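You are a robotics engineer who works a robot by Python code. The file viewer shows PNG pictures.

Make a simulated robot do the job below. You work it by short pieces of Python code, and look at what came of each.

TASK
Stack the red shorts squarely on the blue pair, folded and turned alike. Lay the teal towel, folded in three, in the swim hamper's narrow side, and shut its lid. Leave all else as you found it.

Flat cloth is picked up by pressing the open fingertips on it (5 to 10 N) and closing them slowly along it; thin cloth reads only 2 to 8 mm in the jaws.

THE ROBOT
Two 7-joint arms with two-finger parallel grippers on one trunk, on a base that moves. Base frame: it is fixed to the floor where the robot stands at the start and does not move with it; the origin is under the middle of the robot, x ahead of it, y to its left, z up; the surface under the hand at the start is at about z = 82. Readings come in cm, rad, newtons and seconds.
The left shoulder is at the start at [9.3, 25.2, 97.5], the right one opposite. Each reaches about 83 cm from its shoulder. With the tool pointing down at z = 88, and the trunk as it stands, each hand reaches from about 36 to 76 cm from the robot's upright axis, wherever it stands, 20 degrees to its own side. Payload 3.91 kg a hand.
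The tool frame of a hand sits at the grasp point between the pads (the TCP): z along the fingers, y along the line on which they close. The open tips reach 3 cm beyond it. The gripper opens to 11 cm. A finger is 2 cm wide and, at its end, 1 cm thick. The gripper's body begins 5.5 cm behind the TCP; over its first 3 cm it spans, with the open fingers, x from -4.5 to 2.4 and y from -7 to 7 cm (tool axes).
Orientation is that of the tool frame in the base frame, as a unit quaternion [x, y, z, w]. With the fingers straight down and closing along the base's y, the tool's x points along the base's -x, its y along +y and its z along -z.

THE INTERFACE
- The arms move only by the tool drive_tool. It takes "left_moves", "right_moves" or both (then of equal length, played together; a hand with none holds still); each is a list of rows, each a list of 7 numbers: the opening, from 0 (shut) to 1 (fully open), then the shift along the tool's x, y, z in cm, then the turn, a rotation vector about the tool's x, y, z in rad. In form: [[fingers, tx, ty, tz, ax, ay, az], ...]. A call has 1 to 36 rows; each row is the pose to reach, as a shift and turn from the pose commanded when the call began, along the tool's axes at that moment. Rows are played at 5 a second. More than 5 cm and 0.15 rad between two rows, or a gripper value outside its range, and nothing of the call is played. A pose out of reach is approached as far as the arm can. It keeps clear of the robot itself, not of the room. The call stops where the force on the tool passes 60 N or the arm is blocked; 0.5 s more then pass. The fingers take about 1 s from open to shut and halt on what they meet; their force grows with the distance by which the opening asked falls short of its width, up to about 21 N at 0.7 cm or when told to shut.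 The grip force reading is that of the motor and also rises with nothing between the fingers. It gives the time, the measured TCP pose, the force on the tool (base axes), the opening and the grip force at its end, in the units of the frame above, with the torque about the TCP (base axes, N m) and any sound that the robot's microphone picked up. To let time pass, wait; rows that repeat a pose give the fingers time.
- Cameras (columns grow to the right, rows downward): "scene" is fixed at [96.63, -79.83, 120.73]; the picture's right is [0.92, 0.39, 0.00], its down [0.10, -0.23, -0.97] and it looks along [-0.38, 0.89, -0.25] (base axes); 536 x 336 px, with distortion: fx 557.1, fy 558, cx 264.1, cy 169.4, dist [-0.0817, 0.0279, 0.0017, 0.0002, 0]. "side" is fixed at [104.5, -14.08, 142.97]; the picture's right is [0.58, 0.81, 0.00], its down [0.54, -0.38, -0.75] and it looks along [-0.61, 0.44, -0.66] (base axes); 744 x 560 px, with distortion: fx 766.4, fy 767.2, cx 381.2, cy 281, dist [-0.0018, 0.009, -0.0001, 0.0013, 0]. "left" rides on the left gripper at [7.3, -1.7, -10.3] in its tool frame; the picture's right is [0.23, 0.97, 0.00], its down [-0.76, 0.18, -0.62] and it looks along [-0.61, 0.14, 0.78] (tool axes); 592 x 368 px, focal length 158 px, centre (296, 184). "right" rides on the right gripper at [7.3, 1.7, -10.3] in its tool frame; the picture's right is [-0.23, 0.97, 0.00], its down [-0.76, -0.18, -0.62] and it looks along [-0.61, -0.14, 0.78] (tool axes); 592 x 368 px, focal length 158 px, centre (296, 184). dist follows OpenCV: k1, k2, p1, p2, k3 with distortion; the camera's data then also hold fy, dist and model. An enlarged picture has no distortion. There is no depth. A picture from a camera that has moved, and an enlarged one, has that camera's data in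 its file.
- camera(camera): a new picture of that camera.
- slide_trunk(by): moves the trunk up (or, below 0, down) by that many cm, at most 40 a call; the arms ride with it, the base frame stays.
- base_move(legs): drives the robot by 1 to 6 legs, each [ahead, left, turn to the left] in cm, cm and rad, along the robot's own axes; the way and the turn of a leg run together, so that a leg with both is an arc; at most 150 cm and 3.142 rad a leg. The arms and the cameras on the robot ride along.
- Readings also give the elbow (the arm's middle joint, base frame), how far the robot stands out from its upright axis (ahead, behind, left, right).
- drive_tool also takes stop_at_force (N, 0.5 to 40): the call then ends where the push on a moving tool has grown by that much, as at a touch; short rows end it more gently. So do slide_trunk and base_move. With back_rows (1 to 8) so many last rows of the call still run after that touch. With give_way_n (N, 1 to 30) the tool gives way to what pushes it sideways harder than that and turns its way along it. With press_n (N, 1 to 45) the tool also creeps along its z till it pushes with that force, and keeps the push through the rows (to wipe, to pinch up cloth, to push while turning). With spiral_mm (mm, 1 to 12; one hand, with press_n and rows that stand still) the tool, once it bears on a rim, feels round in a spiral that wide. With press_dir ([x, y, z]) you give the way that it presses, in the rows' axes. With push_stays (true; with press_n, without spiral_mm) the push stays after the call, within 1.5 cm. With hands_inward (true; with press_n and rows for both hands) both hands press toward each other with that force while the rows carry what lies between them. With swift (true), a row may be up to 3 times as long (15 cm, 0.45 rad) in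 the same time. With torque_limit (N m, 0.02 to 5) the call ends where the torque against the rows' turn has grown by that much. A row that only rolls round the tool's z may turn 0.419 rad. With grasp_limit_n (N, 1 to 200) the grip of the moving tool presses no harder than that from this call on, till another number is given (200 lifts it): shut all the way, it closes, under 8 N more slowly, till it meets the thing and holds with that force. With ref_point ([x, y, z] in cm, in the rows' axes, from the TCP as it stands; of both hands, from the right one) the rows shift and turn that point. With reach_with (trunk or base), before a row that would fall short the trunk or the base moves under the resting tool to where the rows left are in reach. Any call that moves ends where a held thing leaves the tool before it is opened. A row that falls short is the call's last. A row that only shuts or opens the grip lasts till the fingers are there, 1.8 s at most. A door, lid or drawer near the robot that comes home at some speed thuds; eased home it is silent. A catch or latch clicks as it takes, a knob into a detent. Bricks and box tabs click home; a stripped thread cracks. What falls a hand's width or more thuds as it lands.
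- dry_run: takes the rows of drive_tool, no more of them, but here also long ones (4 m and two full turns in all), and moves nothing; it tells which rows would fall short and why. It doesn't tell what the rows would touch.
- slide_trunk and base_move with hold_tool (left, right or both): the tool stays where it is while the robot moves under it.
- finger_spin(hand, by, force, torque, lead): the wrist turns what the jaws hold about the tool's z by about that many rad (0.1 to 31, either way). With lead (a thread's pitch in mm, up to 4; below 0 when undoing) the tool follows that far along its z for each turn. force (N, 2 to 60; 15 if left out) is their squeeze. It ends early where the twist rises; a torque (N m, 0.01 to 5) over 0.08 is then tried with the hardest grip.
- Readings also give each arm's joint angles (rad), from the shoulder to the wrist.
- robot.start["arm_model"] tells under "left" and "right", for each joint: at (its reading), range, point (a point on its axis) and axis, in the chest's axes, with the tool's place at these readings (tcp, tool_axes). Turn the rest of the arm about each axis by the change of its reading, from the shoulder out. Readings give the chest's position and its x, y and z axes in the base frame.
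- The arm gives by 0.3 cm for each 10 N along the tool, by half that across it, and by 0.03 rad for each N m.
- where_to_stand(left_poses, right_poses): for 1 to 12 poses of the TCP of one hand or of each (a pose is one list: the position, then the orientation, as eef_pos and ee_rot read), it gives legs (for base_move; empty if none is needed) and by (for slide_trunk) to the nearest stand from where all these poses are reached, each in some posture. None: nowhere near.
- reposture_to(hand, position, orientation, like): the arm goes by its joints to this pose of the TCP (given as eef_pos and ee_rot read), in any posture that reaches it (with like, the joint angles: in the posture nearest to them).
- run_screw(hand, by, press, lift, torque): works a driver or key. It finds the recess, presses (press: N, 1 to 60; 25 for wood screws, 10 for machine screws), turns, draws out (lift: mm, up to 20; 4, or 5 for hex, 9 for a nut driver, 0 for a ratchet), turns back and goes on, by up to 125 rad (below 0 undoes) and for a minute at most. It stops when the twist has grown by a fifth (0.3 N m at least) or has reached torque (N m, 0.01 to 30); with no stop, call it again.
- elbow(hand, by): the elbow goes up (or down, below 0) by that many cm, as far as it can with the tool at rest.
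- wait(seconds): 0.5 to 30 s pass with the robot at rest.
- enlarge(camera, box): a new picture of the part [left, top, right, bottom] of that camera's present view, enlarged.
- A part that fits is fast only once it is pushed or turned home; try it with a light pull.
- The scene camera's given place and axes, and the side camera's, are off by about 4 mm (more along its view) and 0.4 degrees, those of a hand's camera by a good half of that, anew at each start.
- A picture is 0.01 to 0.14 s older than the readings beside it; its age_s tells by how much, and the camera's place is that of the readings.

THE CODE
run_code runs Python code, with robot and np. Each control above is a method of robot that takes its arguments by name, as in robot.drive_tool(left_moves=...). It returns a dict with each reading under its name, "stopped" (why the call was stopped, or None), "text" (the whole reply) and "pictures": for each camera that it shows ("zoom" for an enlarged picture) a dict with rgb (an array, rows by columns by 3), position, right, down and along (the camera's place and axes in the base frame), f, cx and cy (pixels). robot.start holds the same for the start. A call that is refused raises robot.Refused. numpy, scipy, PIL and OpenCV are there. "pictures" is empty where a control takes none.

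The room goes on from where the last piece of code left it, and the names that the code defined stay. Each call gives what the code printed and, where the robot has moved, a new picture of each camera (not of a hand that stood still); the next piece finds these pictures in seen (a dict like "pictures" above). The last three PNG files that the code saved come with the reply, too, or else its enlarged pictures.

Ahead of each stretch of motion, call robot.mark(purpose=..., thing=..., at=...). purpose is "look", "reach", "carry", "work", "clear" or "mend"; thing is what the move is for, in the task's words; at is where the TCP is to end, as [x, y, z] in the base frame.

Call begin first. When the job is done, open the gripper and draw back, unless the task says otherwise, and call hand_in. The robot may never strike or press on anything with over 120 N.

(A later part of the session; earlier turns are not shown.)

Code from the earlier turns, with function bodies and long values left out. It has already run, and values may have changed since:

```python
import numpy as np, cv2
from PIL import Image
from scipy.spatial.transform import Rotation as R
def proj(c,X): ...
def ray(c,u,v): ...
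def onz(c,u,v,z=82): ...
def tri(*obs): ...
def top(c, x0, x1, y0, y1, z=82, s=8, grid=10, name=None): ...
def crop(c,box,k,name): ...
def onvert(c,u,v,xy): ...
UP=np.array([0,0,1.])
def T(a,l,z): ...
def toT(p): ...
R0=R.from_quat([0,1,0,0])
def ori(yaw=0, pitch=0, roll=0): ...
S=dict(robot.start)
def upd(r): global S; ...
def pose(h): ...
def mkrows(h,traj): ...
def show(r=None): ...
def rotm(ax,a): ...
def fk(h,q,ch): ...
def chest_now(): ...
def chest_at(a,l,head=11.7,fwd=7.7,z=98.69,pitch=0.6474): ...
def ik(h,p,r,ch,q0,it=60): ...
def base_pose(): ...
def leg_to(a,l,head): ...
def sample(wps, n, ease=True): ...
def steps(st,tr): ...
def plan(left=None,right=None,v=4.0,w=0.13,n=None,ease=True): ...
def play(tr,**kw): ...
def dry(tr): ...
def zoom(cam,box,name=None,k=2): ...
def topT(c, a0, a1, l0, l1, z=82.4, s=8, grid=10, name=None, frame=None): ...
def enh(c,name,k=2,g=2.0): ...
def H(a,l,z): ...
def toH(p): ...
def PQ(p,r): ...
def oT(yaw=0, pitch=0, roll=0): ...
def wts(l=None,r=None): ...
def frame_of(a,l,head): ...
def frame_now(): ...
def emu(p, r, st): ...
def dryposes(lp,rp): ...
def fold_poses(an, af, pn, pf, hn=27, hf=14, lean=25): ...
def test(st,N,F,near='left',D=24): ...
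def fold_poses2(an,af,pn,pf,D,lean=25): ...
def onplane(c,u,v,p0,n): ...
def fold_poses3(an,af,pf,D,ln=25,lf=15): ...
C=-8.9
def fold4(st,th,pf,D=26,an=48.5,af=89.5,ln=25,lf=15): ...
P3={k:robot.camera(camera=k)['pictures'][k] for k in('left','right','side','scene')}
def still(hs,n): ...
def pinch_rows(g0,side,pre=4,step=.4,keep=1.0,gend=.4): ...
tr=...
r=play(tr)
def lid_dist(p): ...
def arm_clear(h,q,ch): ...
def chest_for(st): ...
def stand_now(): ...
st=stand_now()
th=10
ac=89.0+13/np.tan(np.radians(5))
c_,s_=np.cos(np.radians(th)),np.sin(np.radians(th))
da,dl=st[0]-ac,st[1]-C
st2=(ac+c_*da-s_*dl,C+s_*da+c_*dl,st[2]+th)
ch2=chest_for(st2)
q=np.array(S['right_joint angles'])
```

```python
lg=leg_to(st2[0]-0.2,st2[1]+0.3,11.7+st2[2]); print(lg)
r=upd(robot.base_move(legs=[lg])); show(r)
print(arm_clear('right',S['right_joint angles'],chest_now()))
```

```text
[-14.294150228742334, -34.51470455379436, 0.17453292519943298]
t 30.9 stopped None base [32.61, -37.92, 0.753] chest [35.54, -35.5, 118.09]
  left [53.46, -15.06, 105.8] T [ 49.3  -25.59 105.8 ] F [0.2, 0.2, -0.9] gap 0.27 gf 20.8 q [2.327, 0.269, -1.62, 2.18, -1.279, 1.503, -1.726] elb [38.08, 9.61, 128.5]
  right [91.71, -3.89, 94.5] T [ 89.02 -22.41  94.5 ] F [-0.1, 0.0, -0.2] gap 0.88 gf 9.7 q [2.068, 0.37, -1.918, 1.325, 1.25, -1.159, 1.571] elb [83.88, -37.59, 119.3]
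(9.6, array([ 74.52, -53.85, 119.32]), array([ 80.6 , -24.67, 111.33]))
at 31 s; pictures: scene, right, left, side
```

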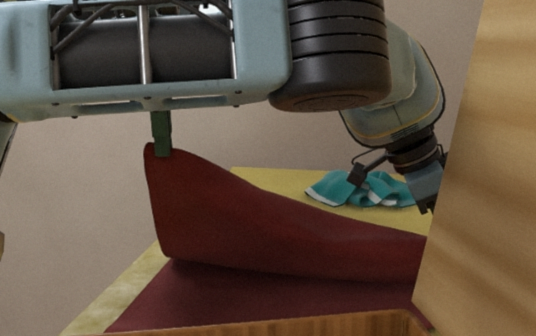

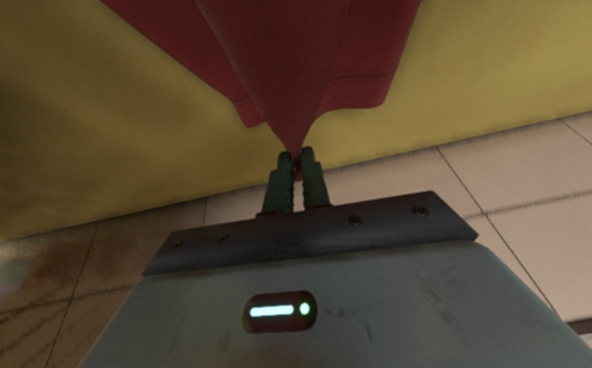

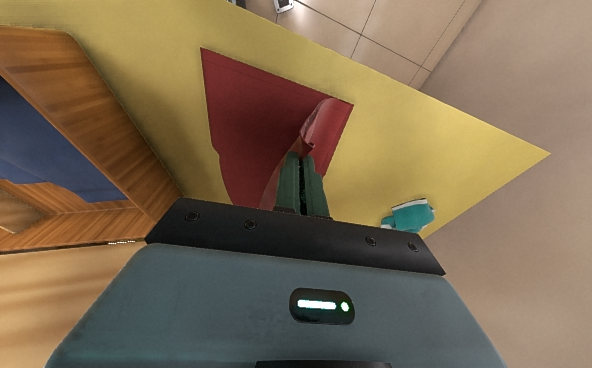

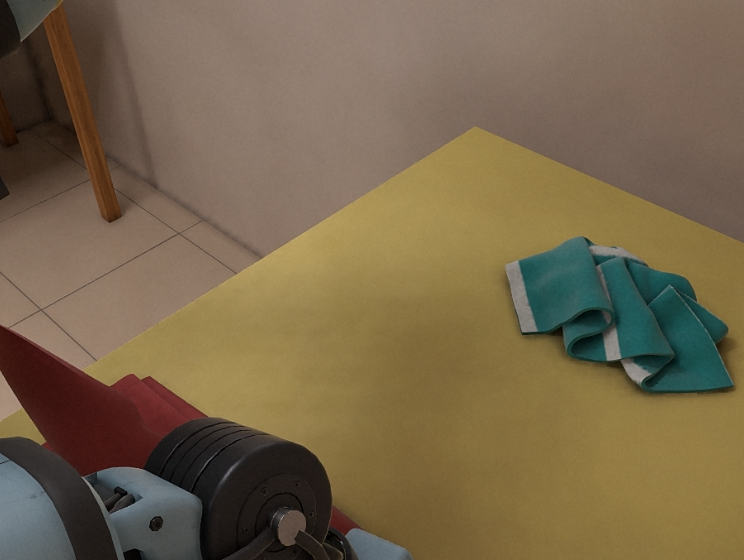

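```python
P4={k:robot.camera(camera=k)['pictures'][k] for k in('left','right','side','scene')}
zl=zoom('left',[180,30,400,215]); zr=zoom('right',[100,0,440,180])
a=topT(zl,40,70,-45,-5,z=82.8,s=16,grid=2); b=topT(zr,70,100,-42,-2,z=83.0,s=16,grid=2)
Image.fromarray(np.clip(np.hstack([a,b])*1.4,0,255).astype(np.uint8)).save('a.png')
zs=zoom('side',[0,310,260,505],'b.png',1)
print('other legs',toT(onz(P4['side'],112,220,0)),toT(onz(P4['side'],10,145,0)))
```

```text
other legs [-91.55  48.17   0.  ] [-156.5    48.03    0.  ]
at 31 s; pictures: a.png, b.png
```

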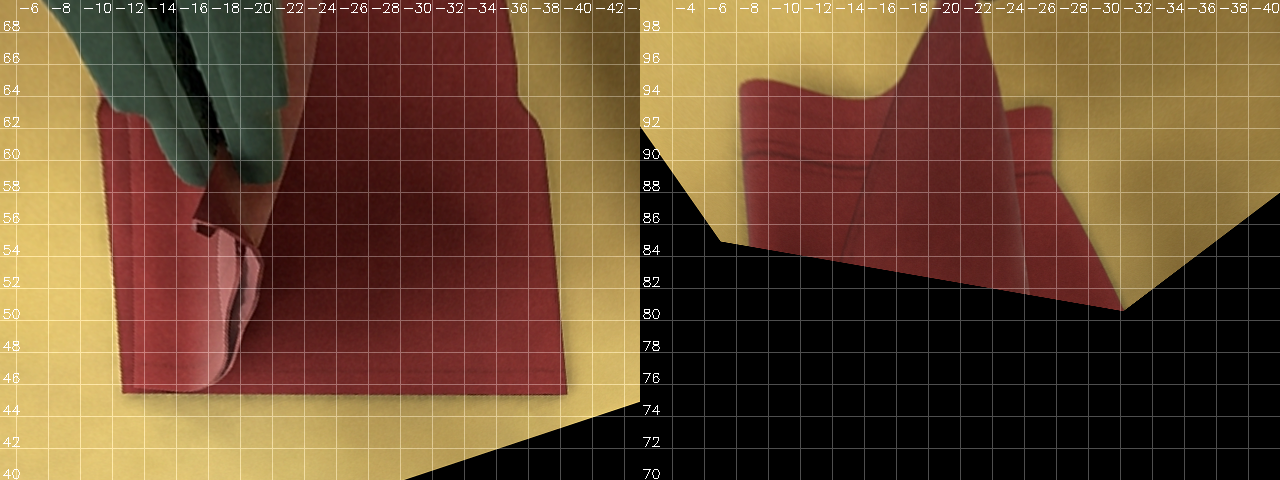

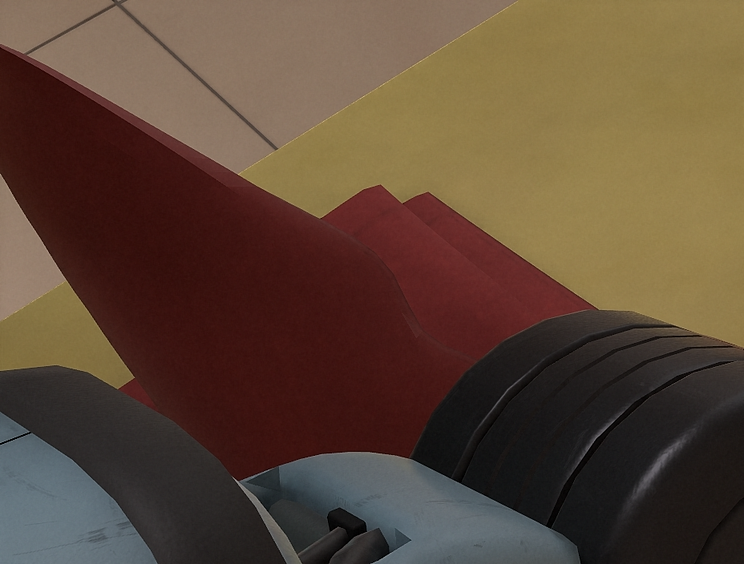

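```python
tr=plan(left=[(T(48.8,-32.5,96.5),oT(2.5,0,15),0),(T(48.5,-38.3,86.5),oT(0,0,25),0)],right=[(T(88.8,-23.4,90.5),oT(2.5,33,8),0),(T(88.7,-24.2,86.8),oT(0,38,10),0)],v=2.6)
d=dry(tr); print(len(tr['left']),d)
qq,e,_=ik('right',*tr['right'][-1][:2],chest_now(),S['right_joint angles']); print(arm_clear('right',qq,chest_now()))
if d.startswith('every'):
    r=play(tr); print(arm_clear('right',S['right_joint angles'],chest_now()))
    zl=zoom('left',[120,10,440,215],'a.png'); zr=zoom('right',[120,10,440,215],'b.png')
```

```text
12 left hand would fall short: row 11 (row 11: the arm would meet the robot's body; short by 0.7 cm and 0.017 rad; another posture of the arm reaches the last pose; with reach_with the robot looks for a place from which the rows are in reach)
(10.0, array([ 74.63, -54.22, 115.53]), array([ 77.  , -26.81, 101.54]))
at 31 s; pictures: scene, side
```

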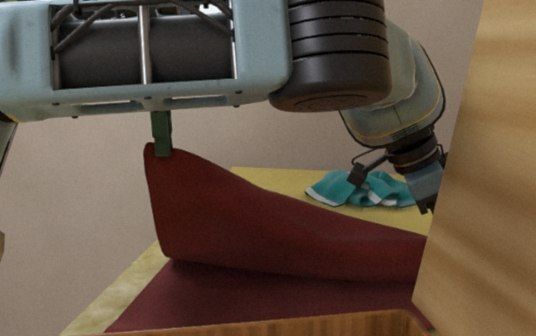

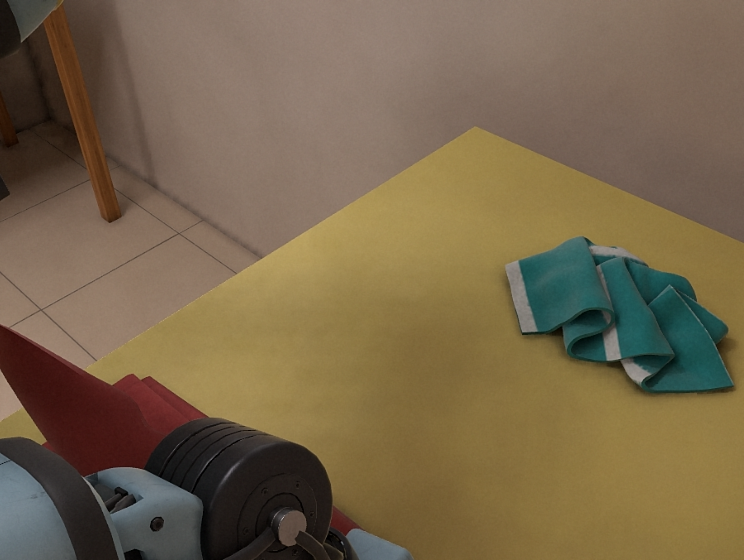

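```python
tr=plan(left=[(T(48.8,-32.3,96.5),oT(2.5,0,12),0),(T(48.5,-38.0,86.5),oT(0,0,19),0)],right=[(T(88.8,-23.4,90.5),oT(2.5,33,8),0),(T(88.7,-24.2,86.8),oT(0,38,10),0)],v=2.6)
d=dry(tr); print(len(tr['left']),d)
if d.startswith('every'):
    r=play(tr); print(arm_clear('right',S['right_joint angles'],chest_now()))
    zl=zoom('left',[120,10,440,215],'a.png'); zr=zoom('right',[120,10,440,215],'b.png')
```

```text
12 every row is in reach
t 34.6 stopped None base [32.62, -37.93, 0.753] chest [35.54, -35.48, 117.95]
  left [55.28, -27.41, 86.62] T [ 48.57 -38.05  86.62] F [0.5, 0.2, 0.9] gap 0.27 gf 20.9 q [1.855, -0.305, -1.899, 1.878, -1.744, 1.66, -1.466] elb [50.7, -4.21, 112.5]
  right [91.75, -5.73, 86.92] T [ 88.68 -24.22  86.92] F [-0.9, -0.7, 0.6] gap 0.66 gf 5.2 q [1.955, 0.389, -2.025, 1.442, 0.846, -1.096, 2.016] elb [84.21, -38.3, 115.19]
   err left [ 0.08 -0.03  0.12] 0.006
   err right [-0.01 -0.02  0.12] 0.005
(9.9, array([ 74.72, -54.56, 115.2 ]), array([ 77.01, -26.92, 101.67]))
at 35 s; pictures: scene, right, left, side, a.png, b.png
```

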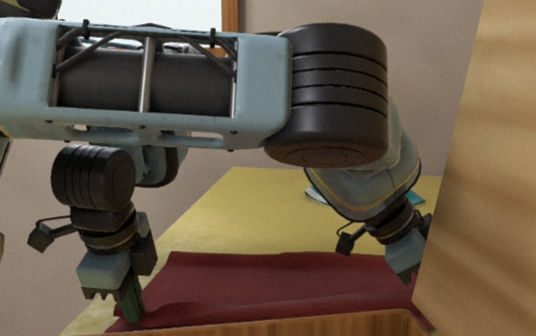

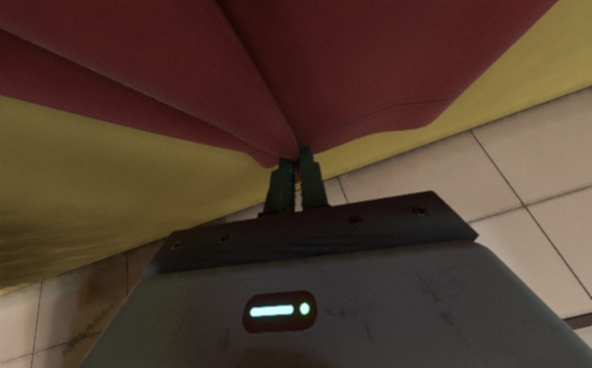

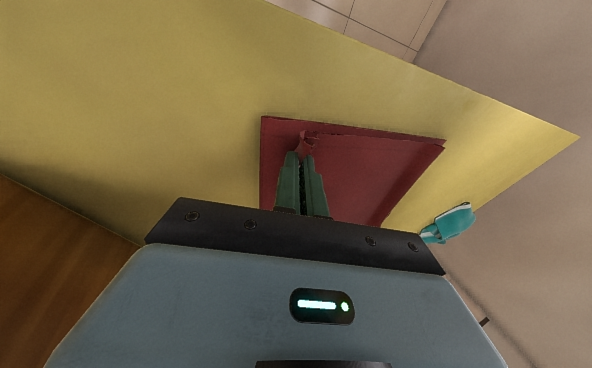

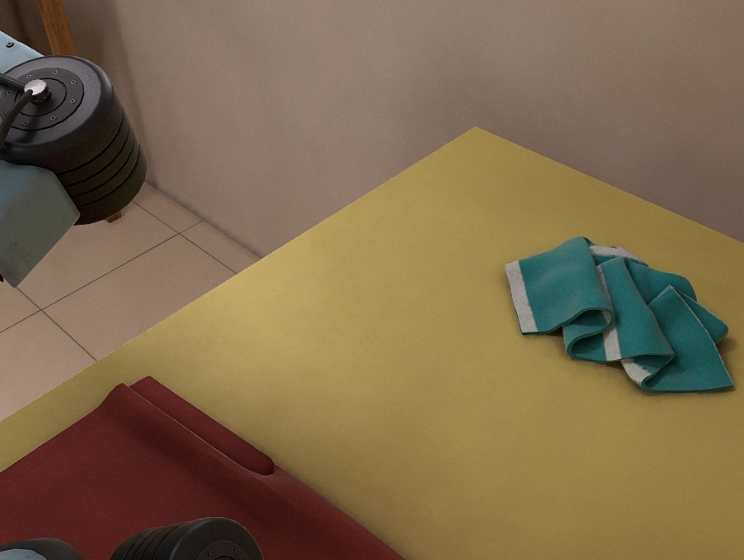

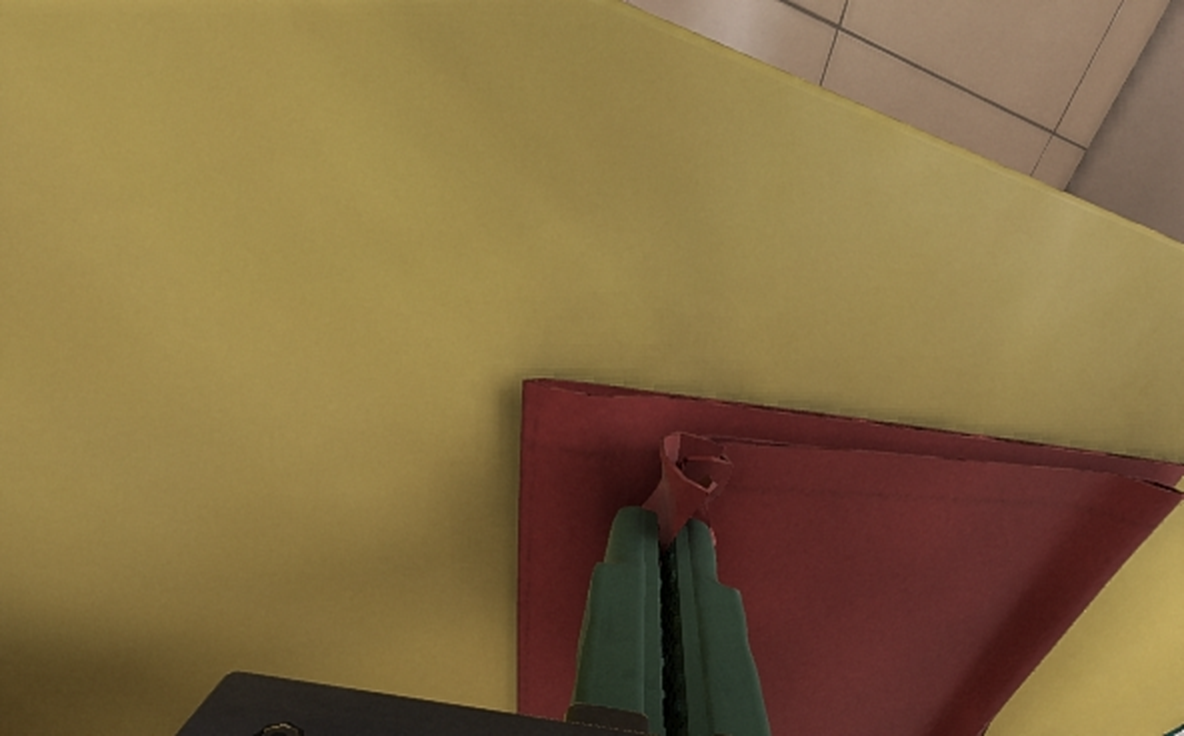

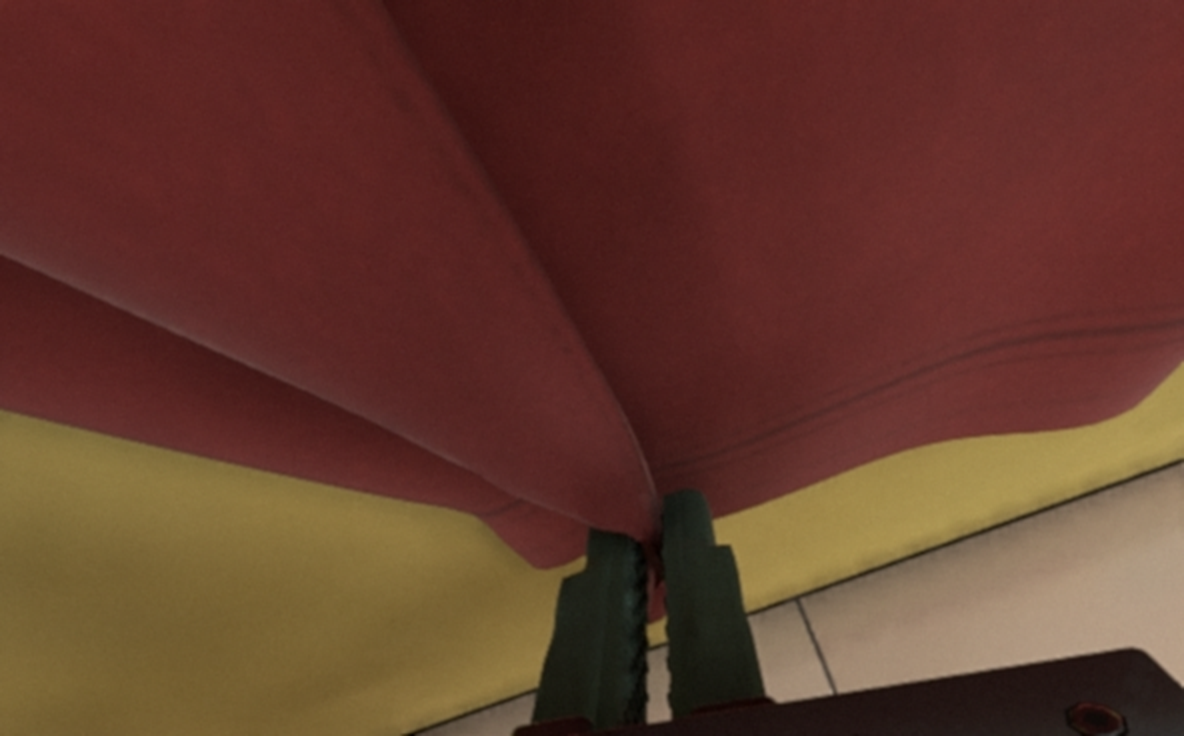

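```python
P5={k:robot.camera(camera=k)['pictures'][k] for k in('left','right','side','scene')}
zs=zoom('scene',[90,230,440,336]); enh(zs,'a.png',3,1.4)
a=topT(P5['right'],70,100,-42,-2,z=83.6,s=16,grid=2); b=topT(P5['left'],40,70,-45,-5,z=83,s=16,grid=2)
Image.fromarray(np.clip(np.hstack([a,b])*1.5,0,255).astype(np.uint8)).save('b.png')
zd=zoom('side',[0,350,400,560]); enh(zd,'c.png',2,1.4)
```

```text
at 35 s; pictures: a.png, b.png, c.png
```

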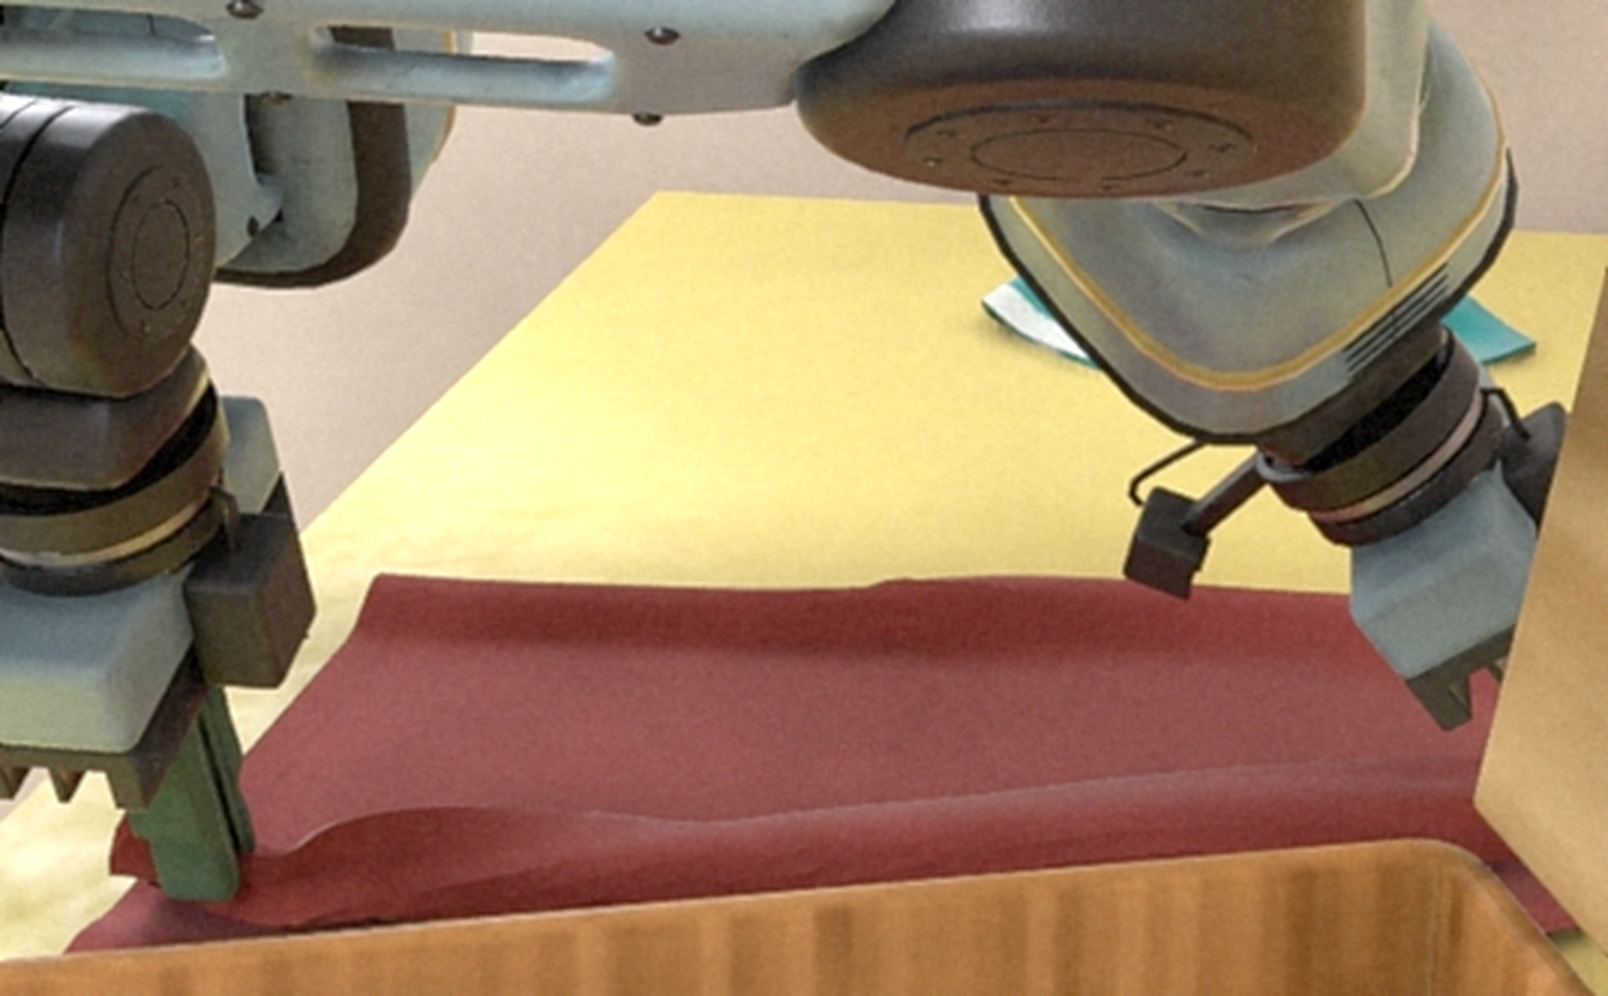

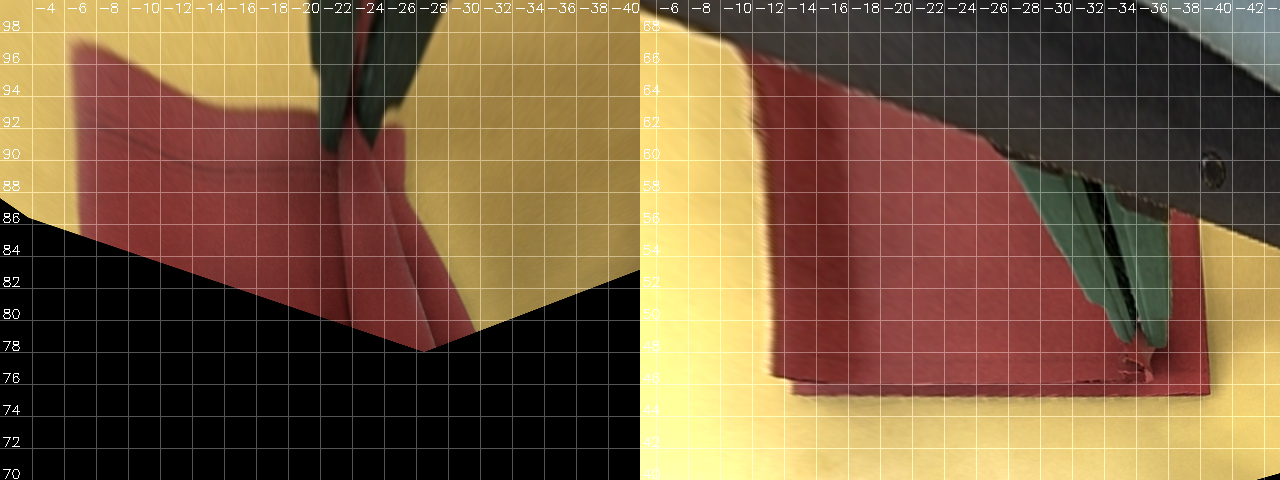

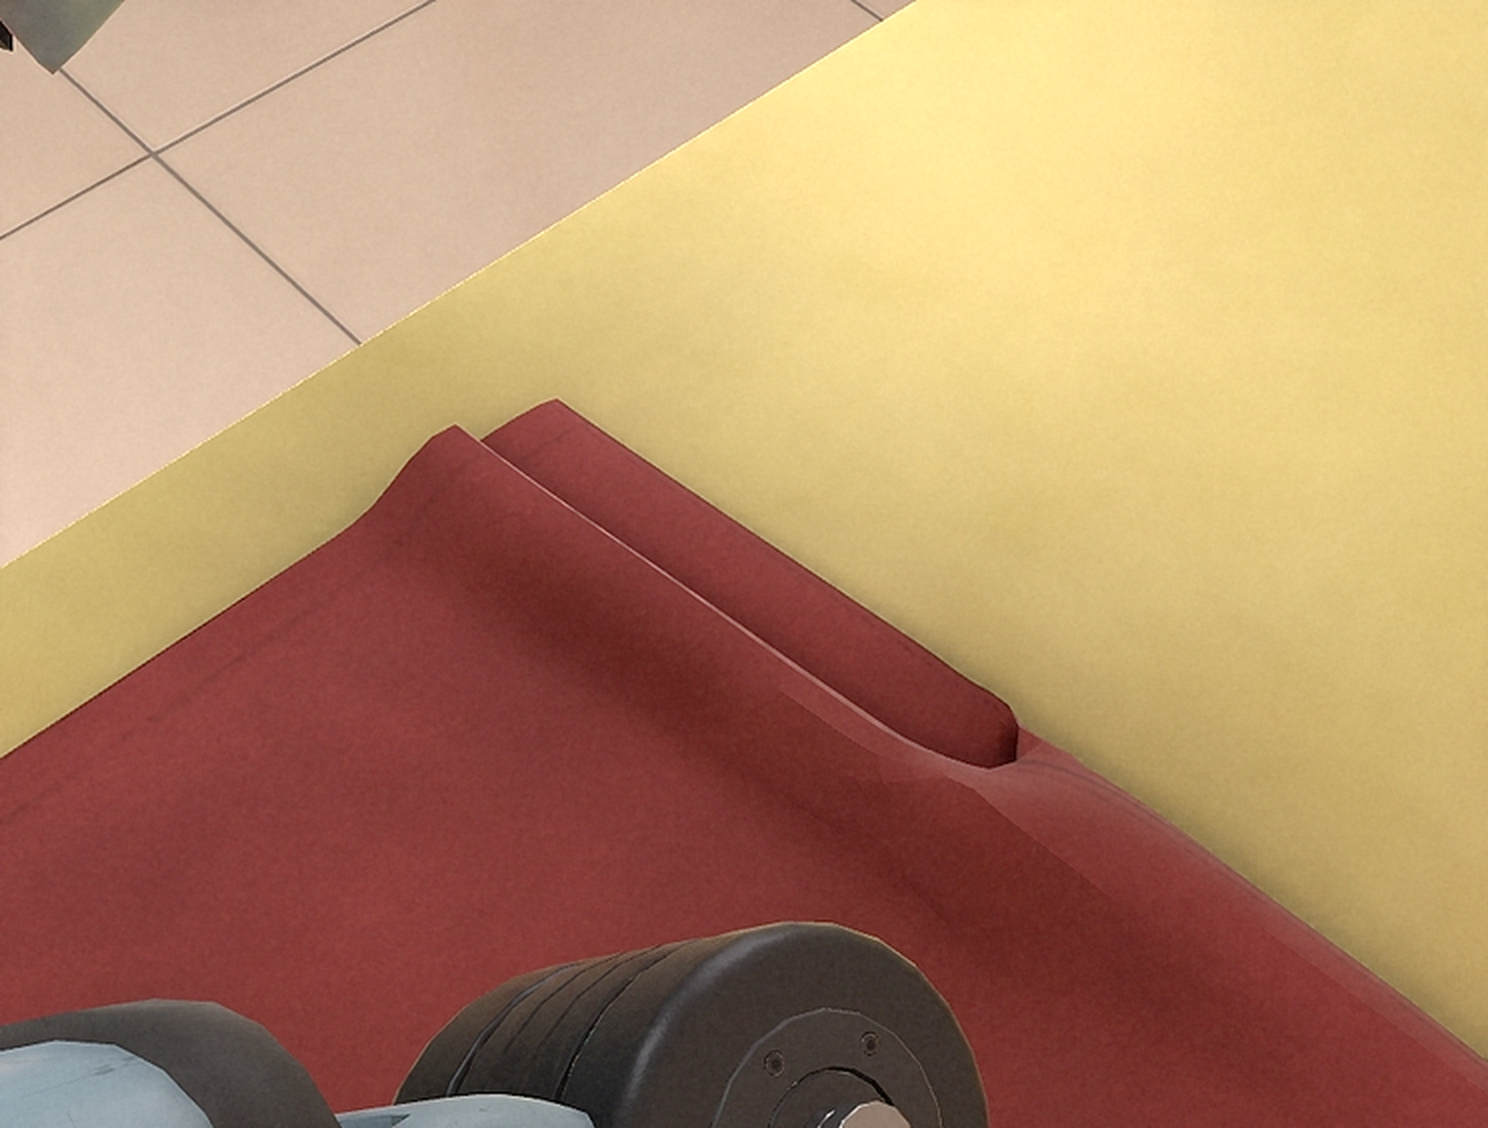

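```python
robot.mark(purpose='clear',thing='red shorts',at=[float(x) for x in T(50,-37,97)])
pl,rl=pose('left'); pr,rr=pose('right')
tr={'left':[(pl+UP*.1,rl,.14),(pl+UP*.3,rl,.25),(pl+UP*.6,rl,.33)],'right':[(pr+UP*.1,rr,.16),(pr+UP*.3,rr,.26),(pr+UP*.6,rr,.34)]}
tr['left']+=sample([(pl+UP*.6,rl,.33),(T(48.6,-39,90.5),oT(0,0,16),.42),(T(51,-36,99),oT(0,0,4),.5)],7)
tr['right']+=sample([(pr+UP*.6,rr,.34),(T(87.3,-24.6,90.5),oT(0,35,8),.42),(T(83,-23.5,98),oT(0,22,2),.5)],7)
d=dry(tr); print(d)
if d.startswith('every'):
    r=play(tr); print(arm_clear('right',S['right_joint angles'],chest_now()))
    P6={k:robot.camera(camera=k)['pictures'][k] for k in('left','right','side','scene')}
    zs=zoom('scene',[90,230,440,336]); enh(zs,'a.png',3,1.4)
    a=topT(P6['right'],55,100,-45,-2,z=83.2,s=14,grid=2); b=topT(P6['left'],40,85,-48,-5,z=83,s=14,grid=2)
    Image.fromarray(np.clip(np.hstack([a,b])*1.5,0,255).astype(np.uint8)).save('b.png')
```

```text
every row is in reach
t 37.4 stopped None base [32.62, -37.93, 0.753] chest [35.52, -35.49, 118.15]
  left [57.27, -24.81, 98.9] T [ 51.05 -35.91  98.9 ] F [-0.3, 0.1, -0.2] gap 5.46 gf 0.1 q [1.962, -0.061, -1.55, 2.018, -1.571, 1.66, -1.611] elb [47.2, 3.11, 117.1]
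  right [85.99, -6.14, 97.88] T [ 82.96 -23.45  97.88] F [0.3, 0.0, 0.1] gap 5.49 gf 0.1 q [2.128, 0.379, -1.859, 1.491, 1.342, -1.363, 1.714] elb [83.78, -37.99, 121.52]
   err left [ 0.03  0.1  -0.1 ] 0.006
   err right [-0.05  0.04 -0.12] 0.004
(12.0, array([ 74.4 , -54.18, 121.51]), array([ 75.82, -23.96, 115.44]))
at 37 s; pictures: scene, right, left, side, a.png, b.png
```

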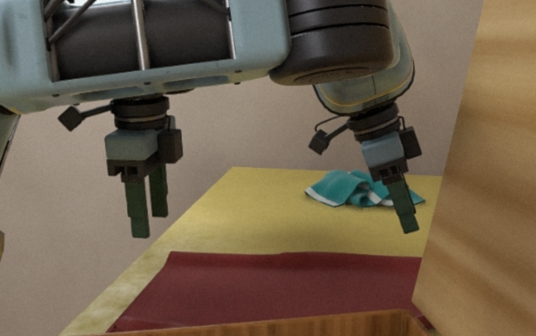

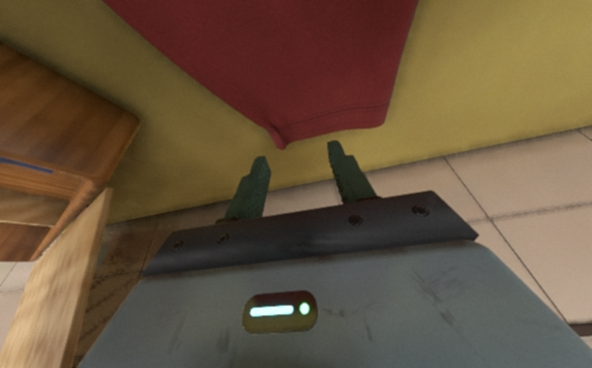

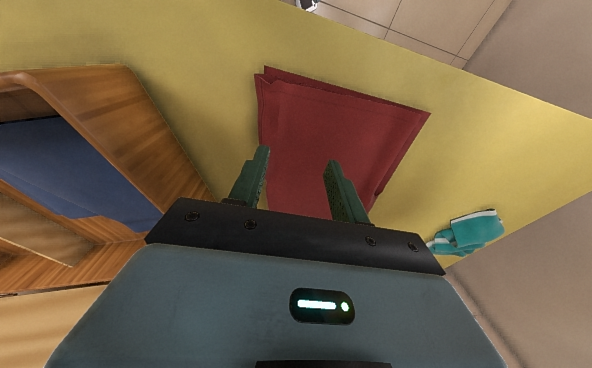

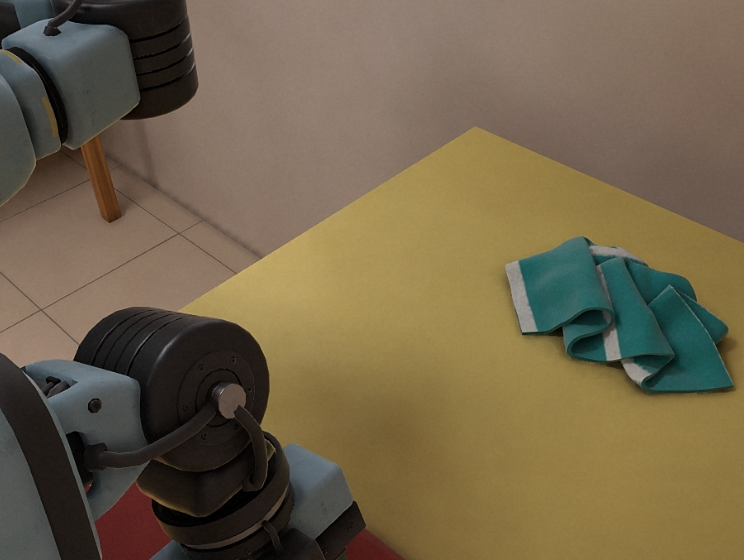

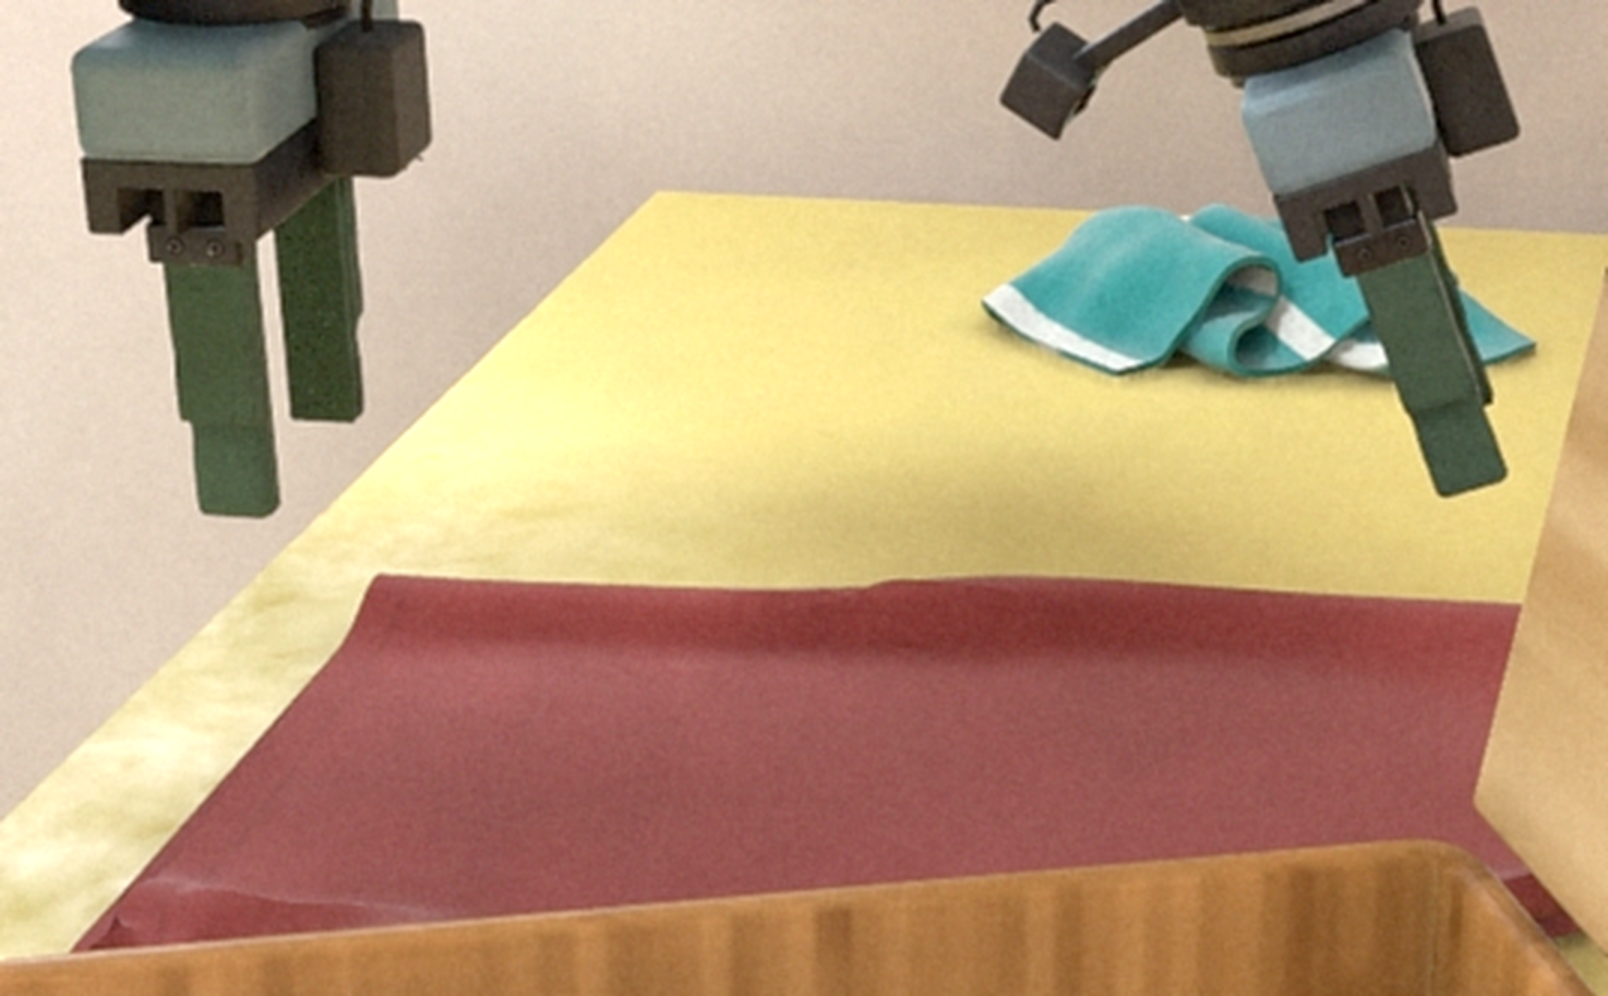

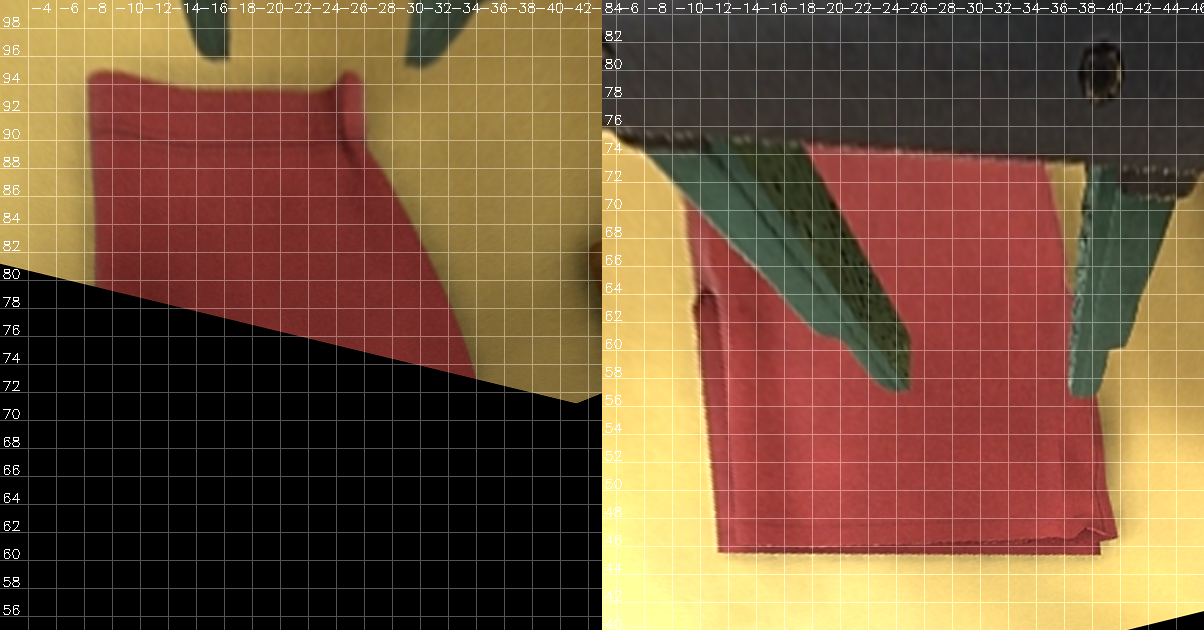

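```python
zb1=zoom('left',[250,0,360,60]); enh(zb1,'a.png',2,1.2)
crop(P3['left'],(200,0,330,50),8,'b.png')
def rob(p):
    p0,r0=frame_now(); return r0.inv().apply(np.asarray(p)-p0).round(1)
for zz in (0,15,30,50): print(zz,rob(onz(P6['left'],308,10,zz)),rob(onz(P6['left'],318,0,zz)),rob(onz(P6['left'],298,5,zz)))
print('table leg',toT([62.1,-101.7,0]),toT([66.4,-101.8,0]),toT([65.3,-118,0]))
zh=zoom('left',[0,50,230,300]); enh(zh,'c.png',2,1.3)
P6['zh']=zh
```

```text
0 [ 8.  11.5  0. ] [ 6.4 16.8  0. ] [5.1 7.5 0. ]
15 [ 9.6  9.2 15. ] [ 8.2 13.7 15. ] [ 7.1  5.7 15. ]
30 [11.2  6.8 30. ] [10.  10.7 30. ] [ 9.   3.9 30. ]
50 [13.3  3.7 50. ] [12.4  6.6 50. ] [11.7  1.5 50. ]
table leg [  40.19 -112.18    0.  ] [  44.38 -113.15    0.  ] [  40.01 -128.79    0.  ]
at 37 s; pictures: a.png, b.png, c.png
```

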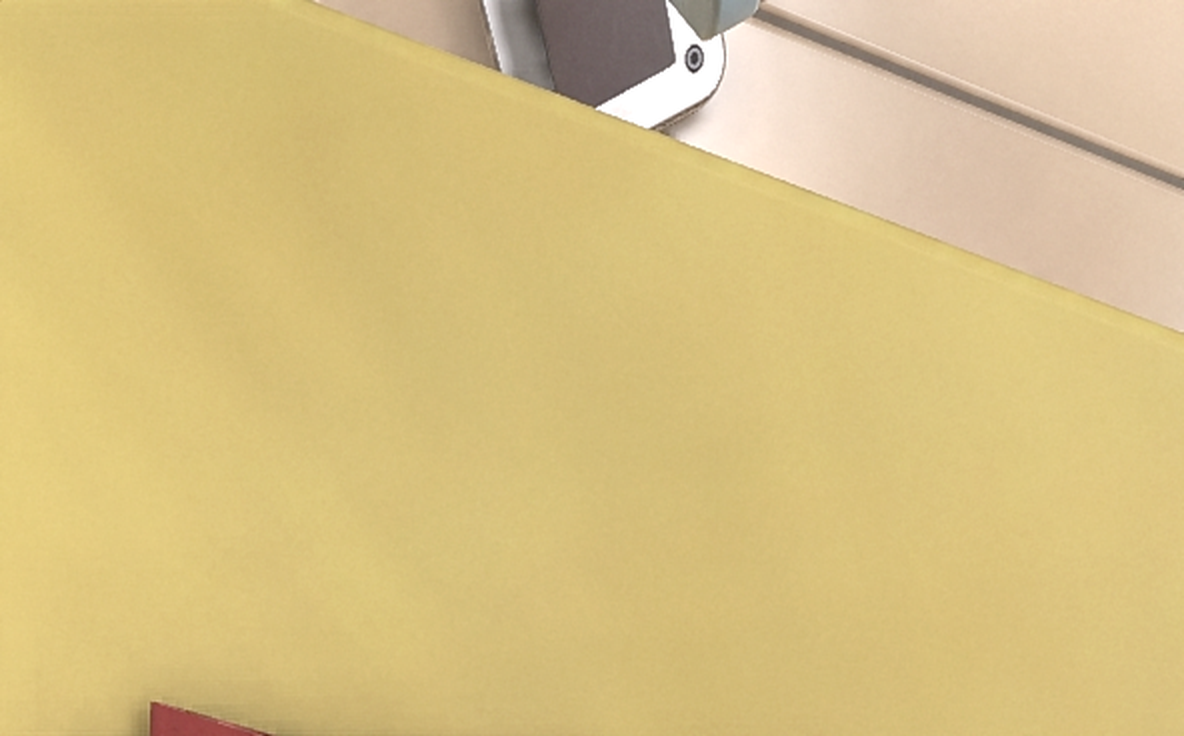

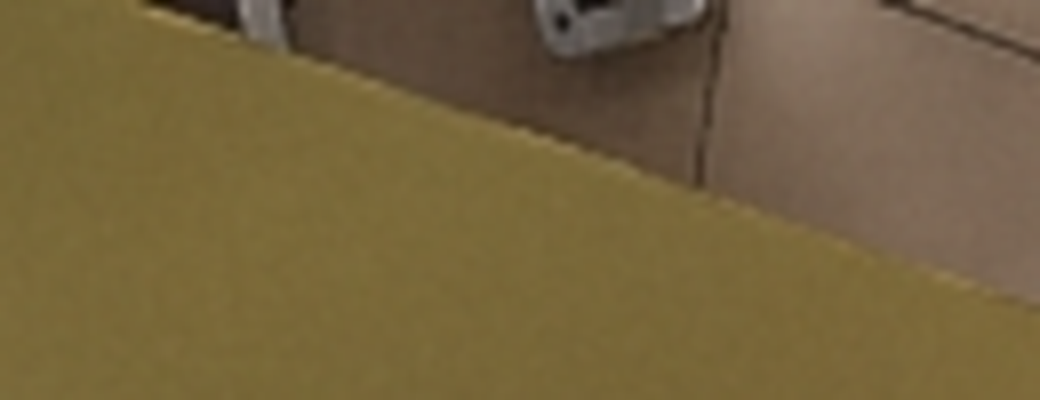

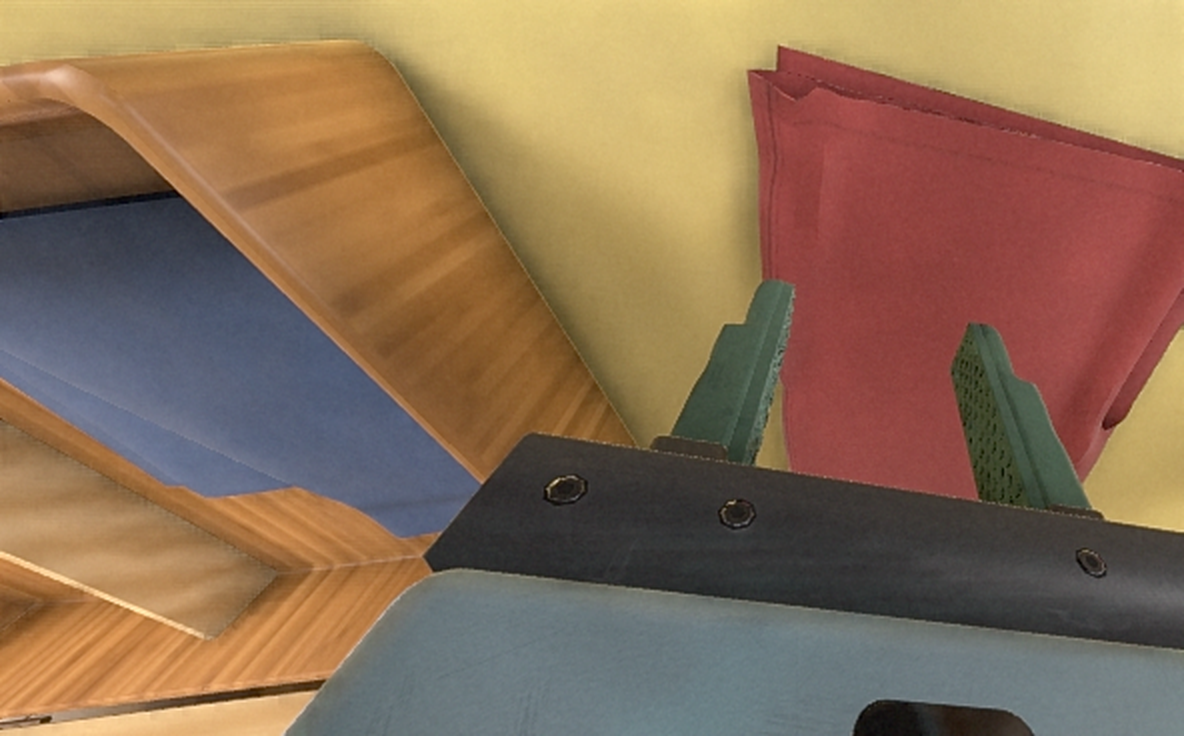

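```python
def oG(head,yaw=0,lean=0,roll=0):
    # frame turned by head (deg, from the table's a); tool yawed by yaw, then leaned forward about the frame's l axis, then rolled about its a axis
    return R.from_euler('z',11.7+head,degrees=True)*R.from_euler('x',roll,degrees=True)*R.from_euler('y',-lean,degrees=True)*R.from_euler('z',yaw,degrees=True)*R0
def Hst(ha,hl,head=20): t=toT(H(ha,hl,0)); return (t[0],t[1],head)
sn=stand_now(); print(sn)
for yl in (90,-90):
  for sth in (Hst(-32,-17.8),Hst(-32,-10,10)):
    lp=[emu(T(56,-20,97),oG(0,yl/2),sn),emu(T(65.6,-13.3,93),oG(0,yl),sn),emu(T(65.6,-13.3,85.2),oG(0,yl),sn),emu(T(62,-13.3,124),oG(0,yl,10),sn)]
    rp=[emu(T(78,-28,97),oG(0,30,10),sn),emu(T(65.6,-34.2,93),oG(0,90),sn),emu(T(65.6,-34.2,85.2),oG(0,90),sn),emu(T(62,-34.2,124),oG(0,90,10),sn)]
    print(yl,sth,dryposes(lp,rp))
    for ha,zz in ((15,124),(30,114),(5,89)):
        lp.append(emu(H(ha,-7.4,zz),oG(20,yl,12),sth)); rp.append(emu(H(ha,-28.3,zz),oG(20,90,12),sth))
    print('   ',dryposes(lp,rp))
```

```text
(np.float64(24.25), np.float64(-43.76), np.float64(31.443721973350993))
90 (np.float64(25.97), np.float64(-84.79), 20) right hand would fall short: row 4 (row 4: the arm would meet the robot's body; short by 0.5 cm and 0.0 rad; the last pose is in reach with the trunk moved by 5.0 cm)
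    right hand would fall short: row 4 (row 4: the arm would meet the robot's body; short by 0.5 cm and 0.0 rad; the last pose is in reach with the trunk moved by 5.0 cm)
90 (np.float64(23.31), np.float64(-77.46), 10) right hand would fall short: row 4 (row 4: the arm would meet the robot's body; short by 0.5 cm and 0.0 rad; the last pose is in reach with the trunk moved by 5.0 cm)
    right hand would fall short: row 4 (row 4: the arm would meet the robot's body; short by 0.5 cm and 0.0 rad; another posture of the arm reaches the last pose)
-90 (np.float64(25.97), np.float64(-84.79), 20) left hand would fall short: row 2, 3, 4 (row 2: joint 7 at its end ; short by 10.8 cm and 0.698 rad; another posture of the arm reaches the last pose) | right hand would fall short: row 4 (row 4: the arm would meet the robot's body; short by 0.5 cm and 0.0 rad; the last pose is in reach with the trunk moved by 5.0 cm)
    left hand would fall short: row 2, 3, 4, 5, 6, 7 (row 2: joint 7 at its end ; short by 10.8 cm and 0.698 rad; another posture of the arm reaches the last pose) | right hand would fall short: row 4 (row 4: the arm would meet the robot's body; short by 0.5 cm and 0.0 rad; the last pose is in reach with the trunk moved by 5.0 cm)
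-90 (np.float64(23.31), np.float64(-77.46), 10) left hand would fall short: row 2, 3, 4 (row 2: joint 7 at its end ; short by 10.8 cm and 0.698 rad; another posture of the arm reaches the last pose) | right hand would fall short: row 4 (row 4: the arm would meet the robot's body; short by 0.5 cm and 0.0 rad; the last pose is in reach with the trunk moved by 5.0 cm)
    left hand would fall short: row 2, 3, 4, 5, 6, 7 (row 2: joint 7 at its end ; short by 10.8 cm and 0.698 rad; another posture of the arm reaches the last pose) | right hand would fall short: row 4 (row 4: the arm would meet the robot's body; short by 0.5 cm and 0.0 rad; another posture of the arm reaches the last pose)
at 37 s; pictures: scene, side
```

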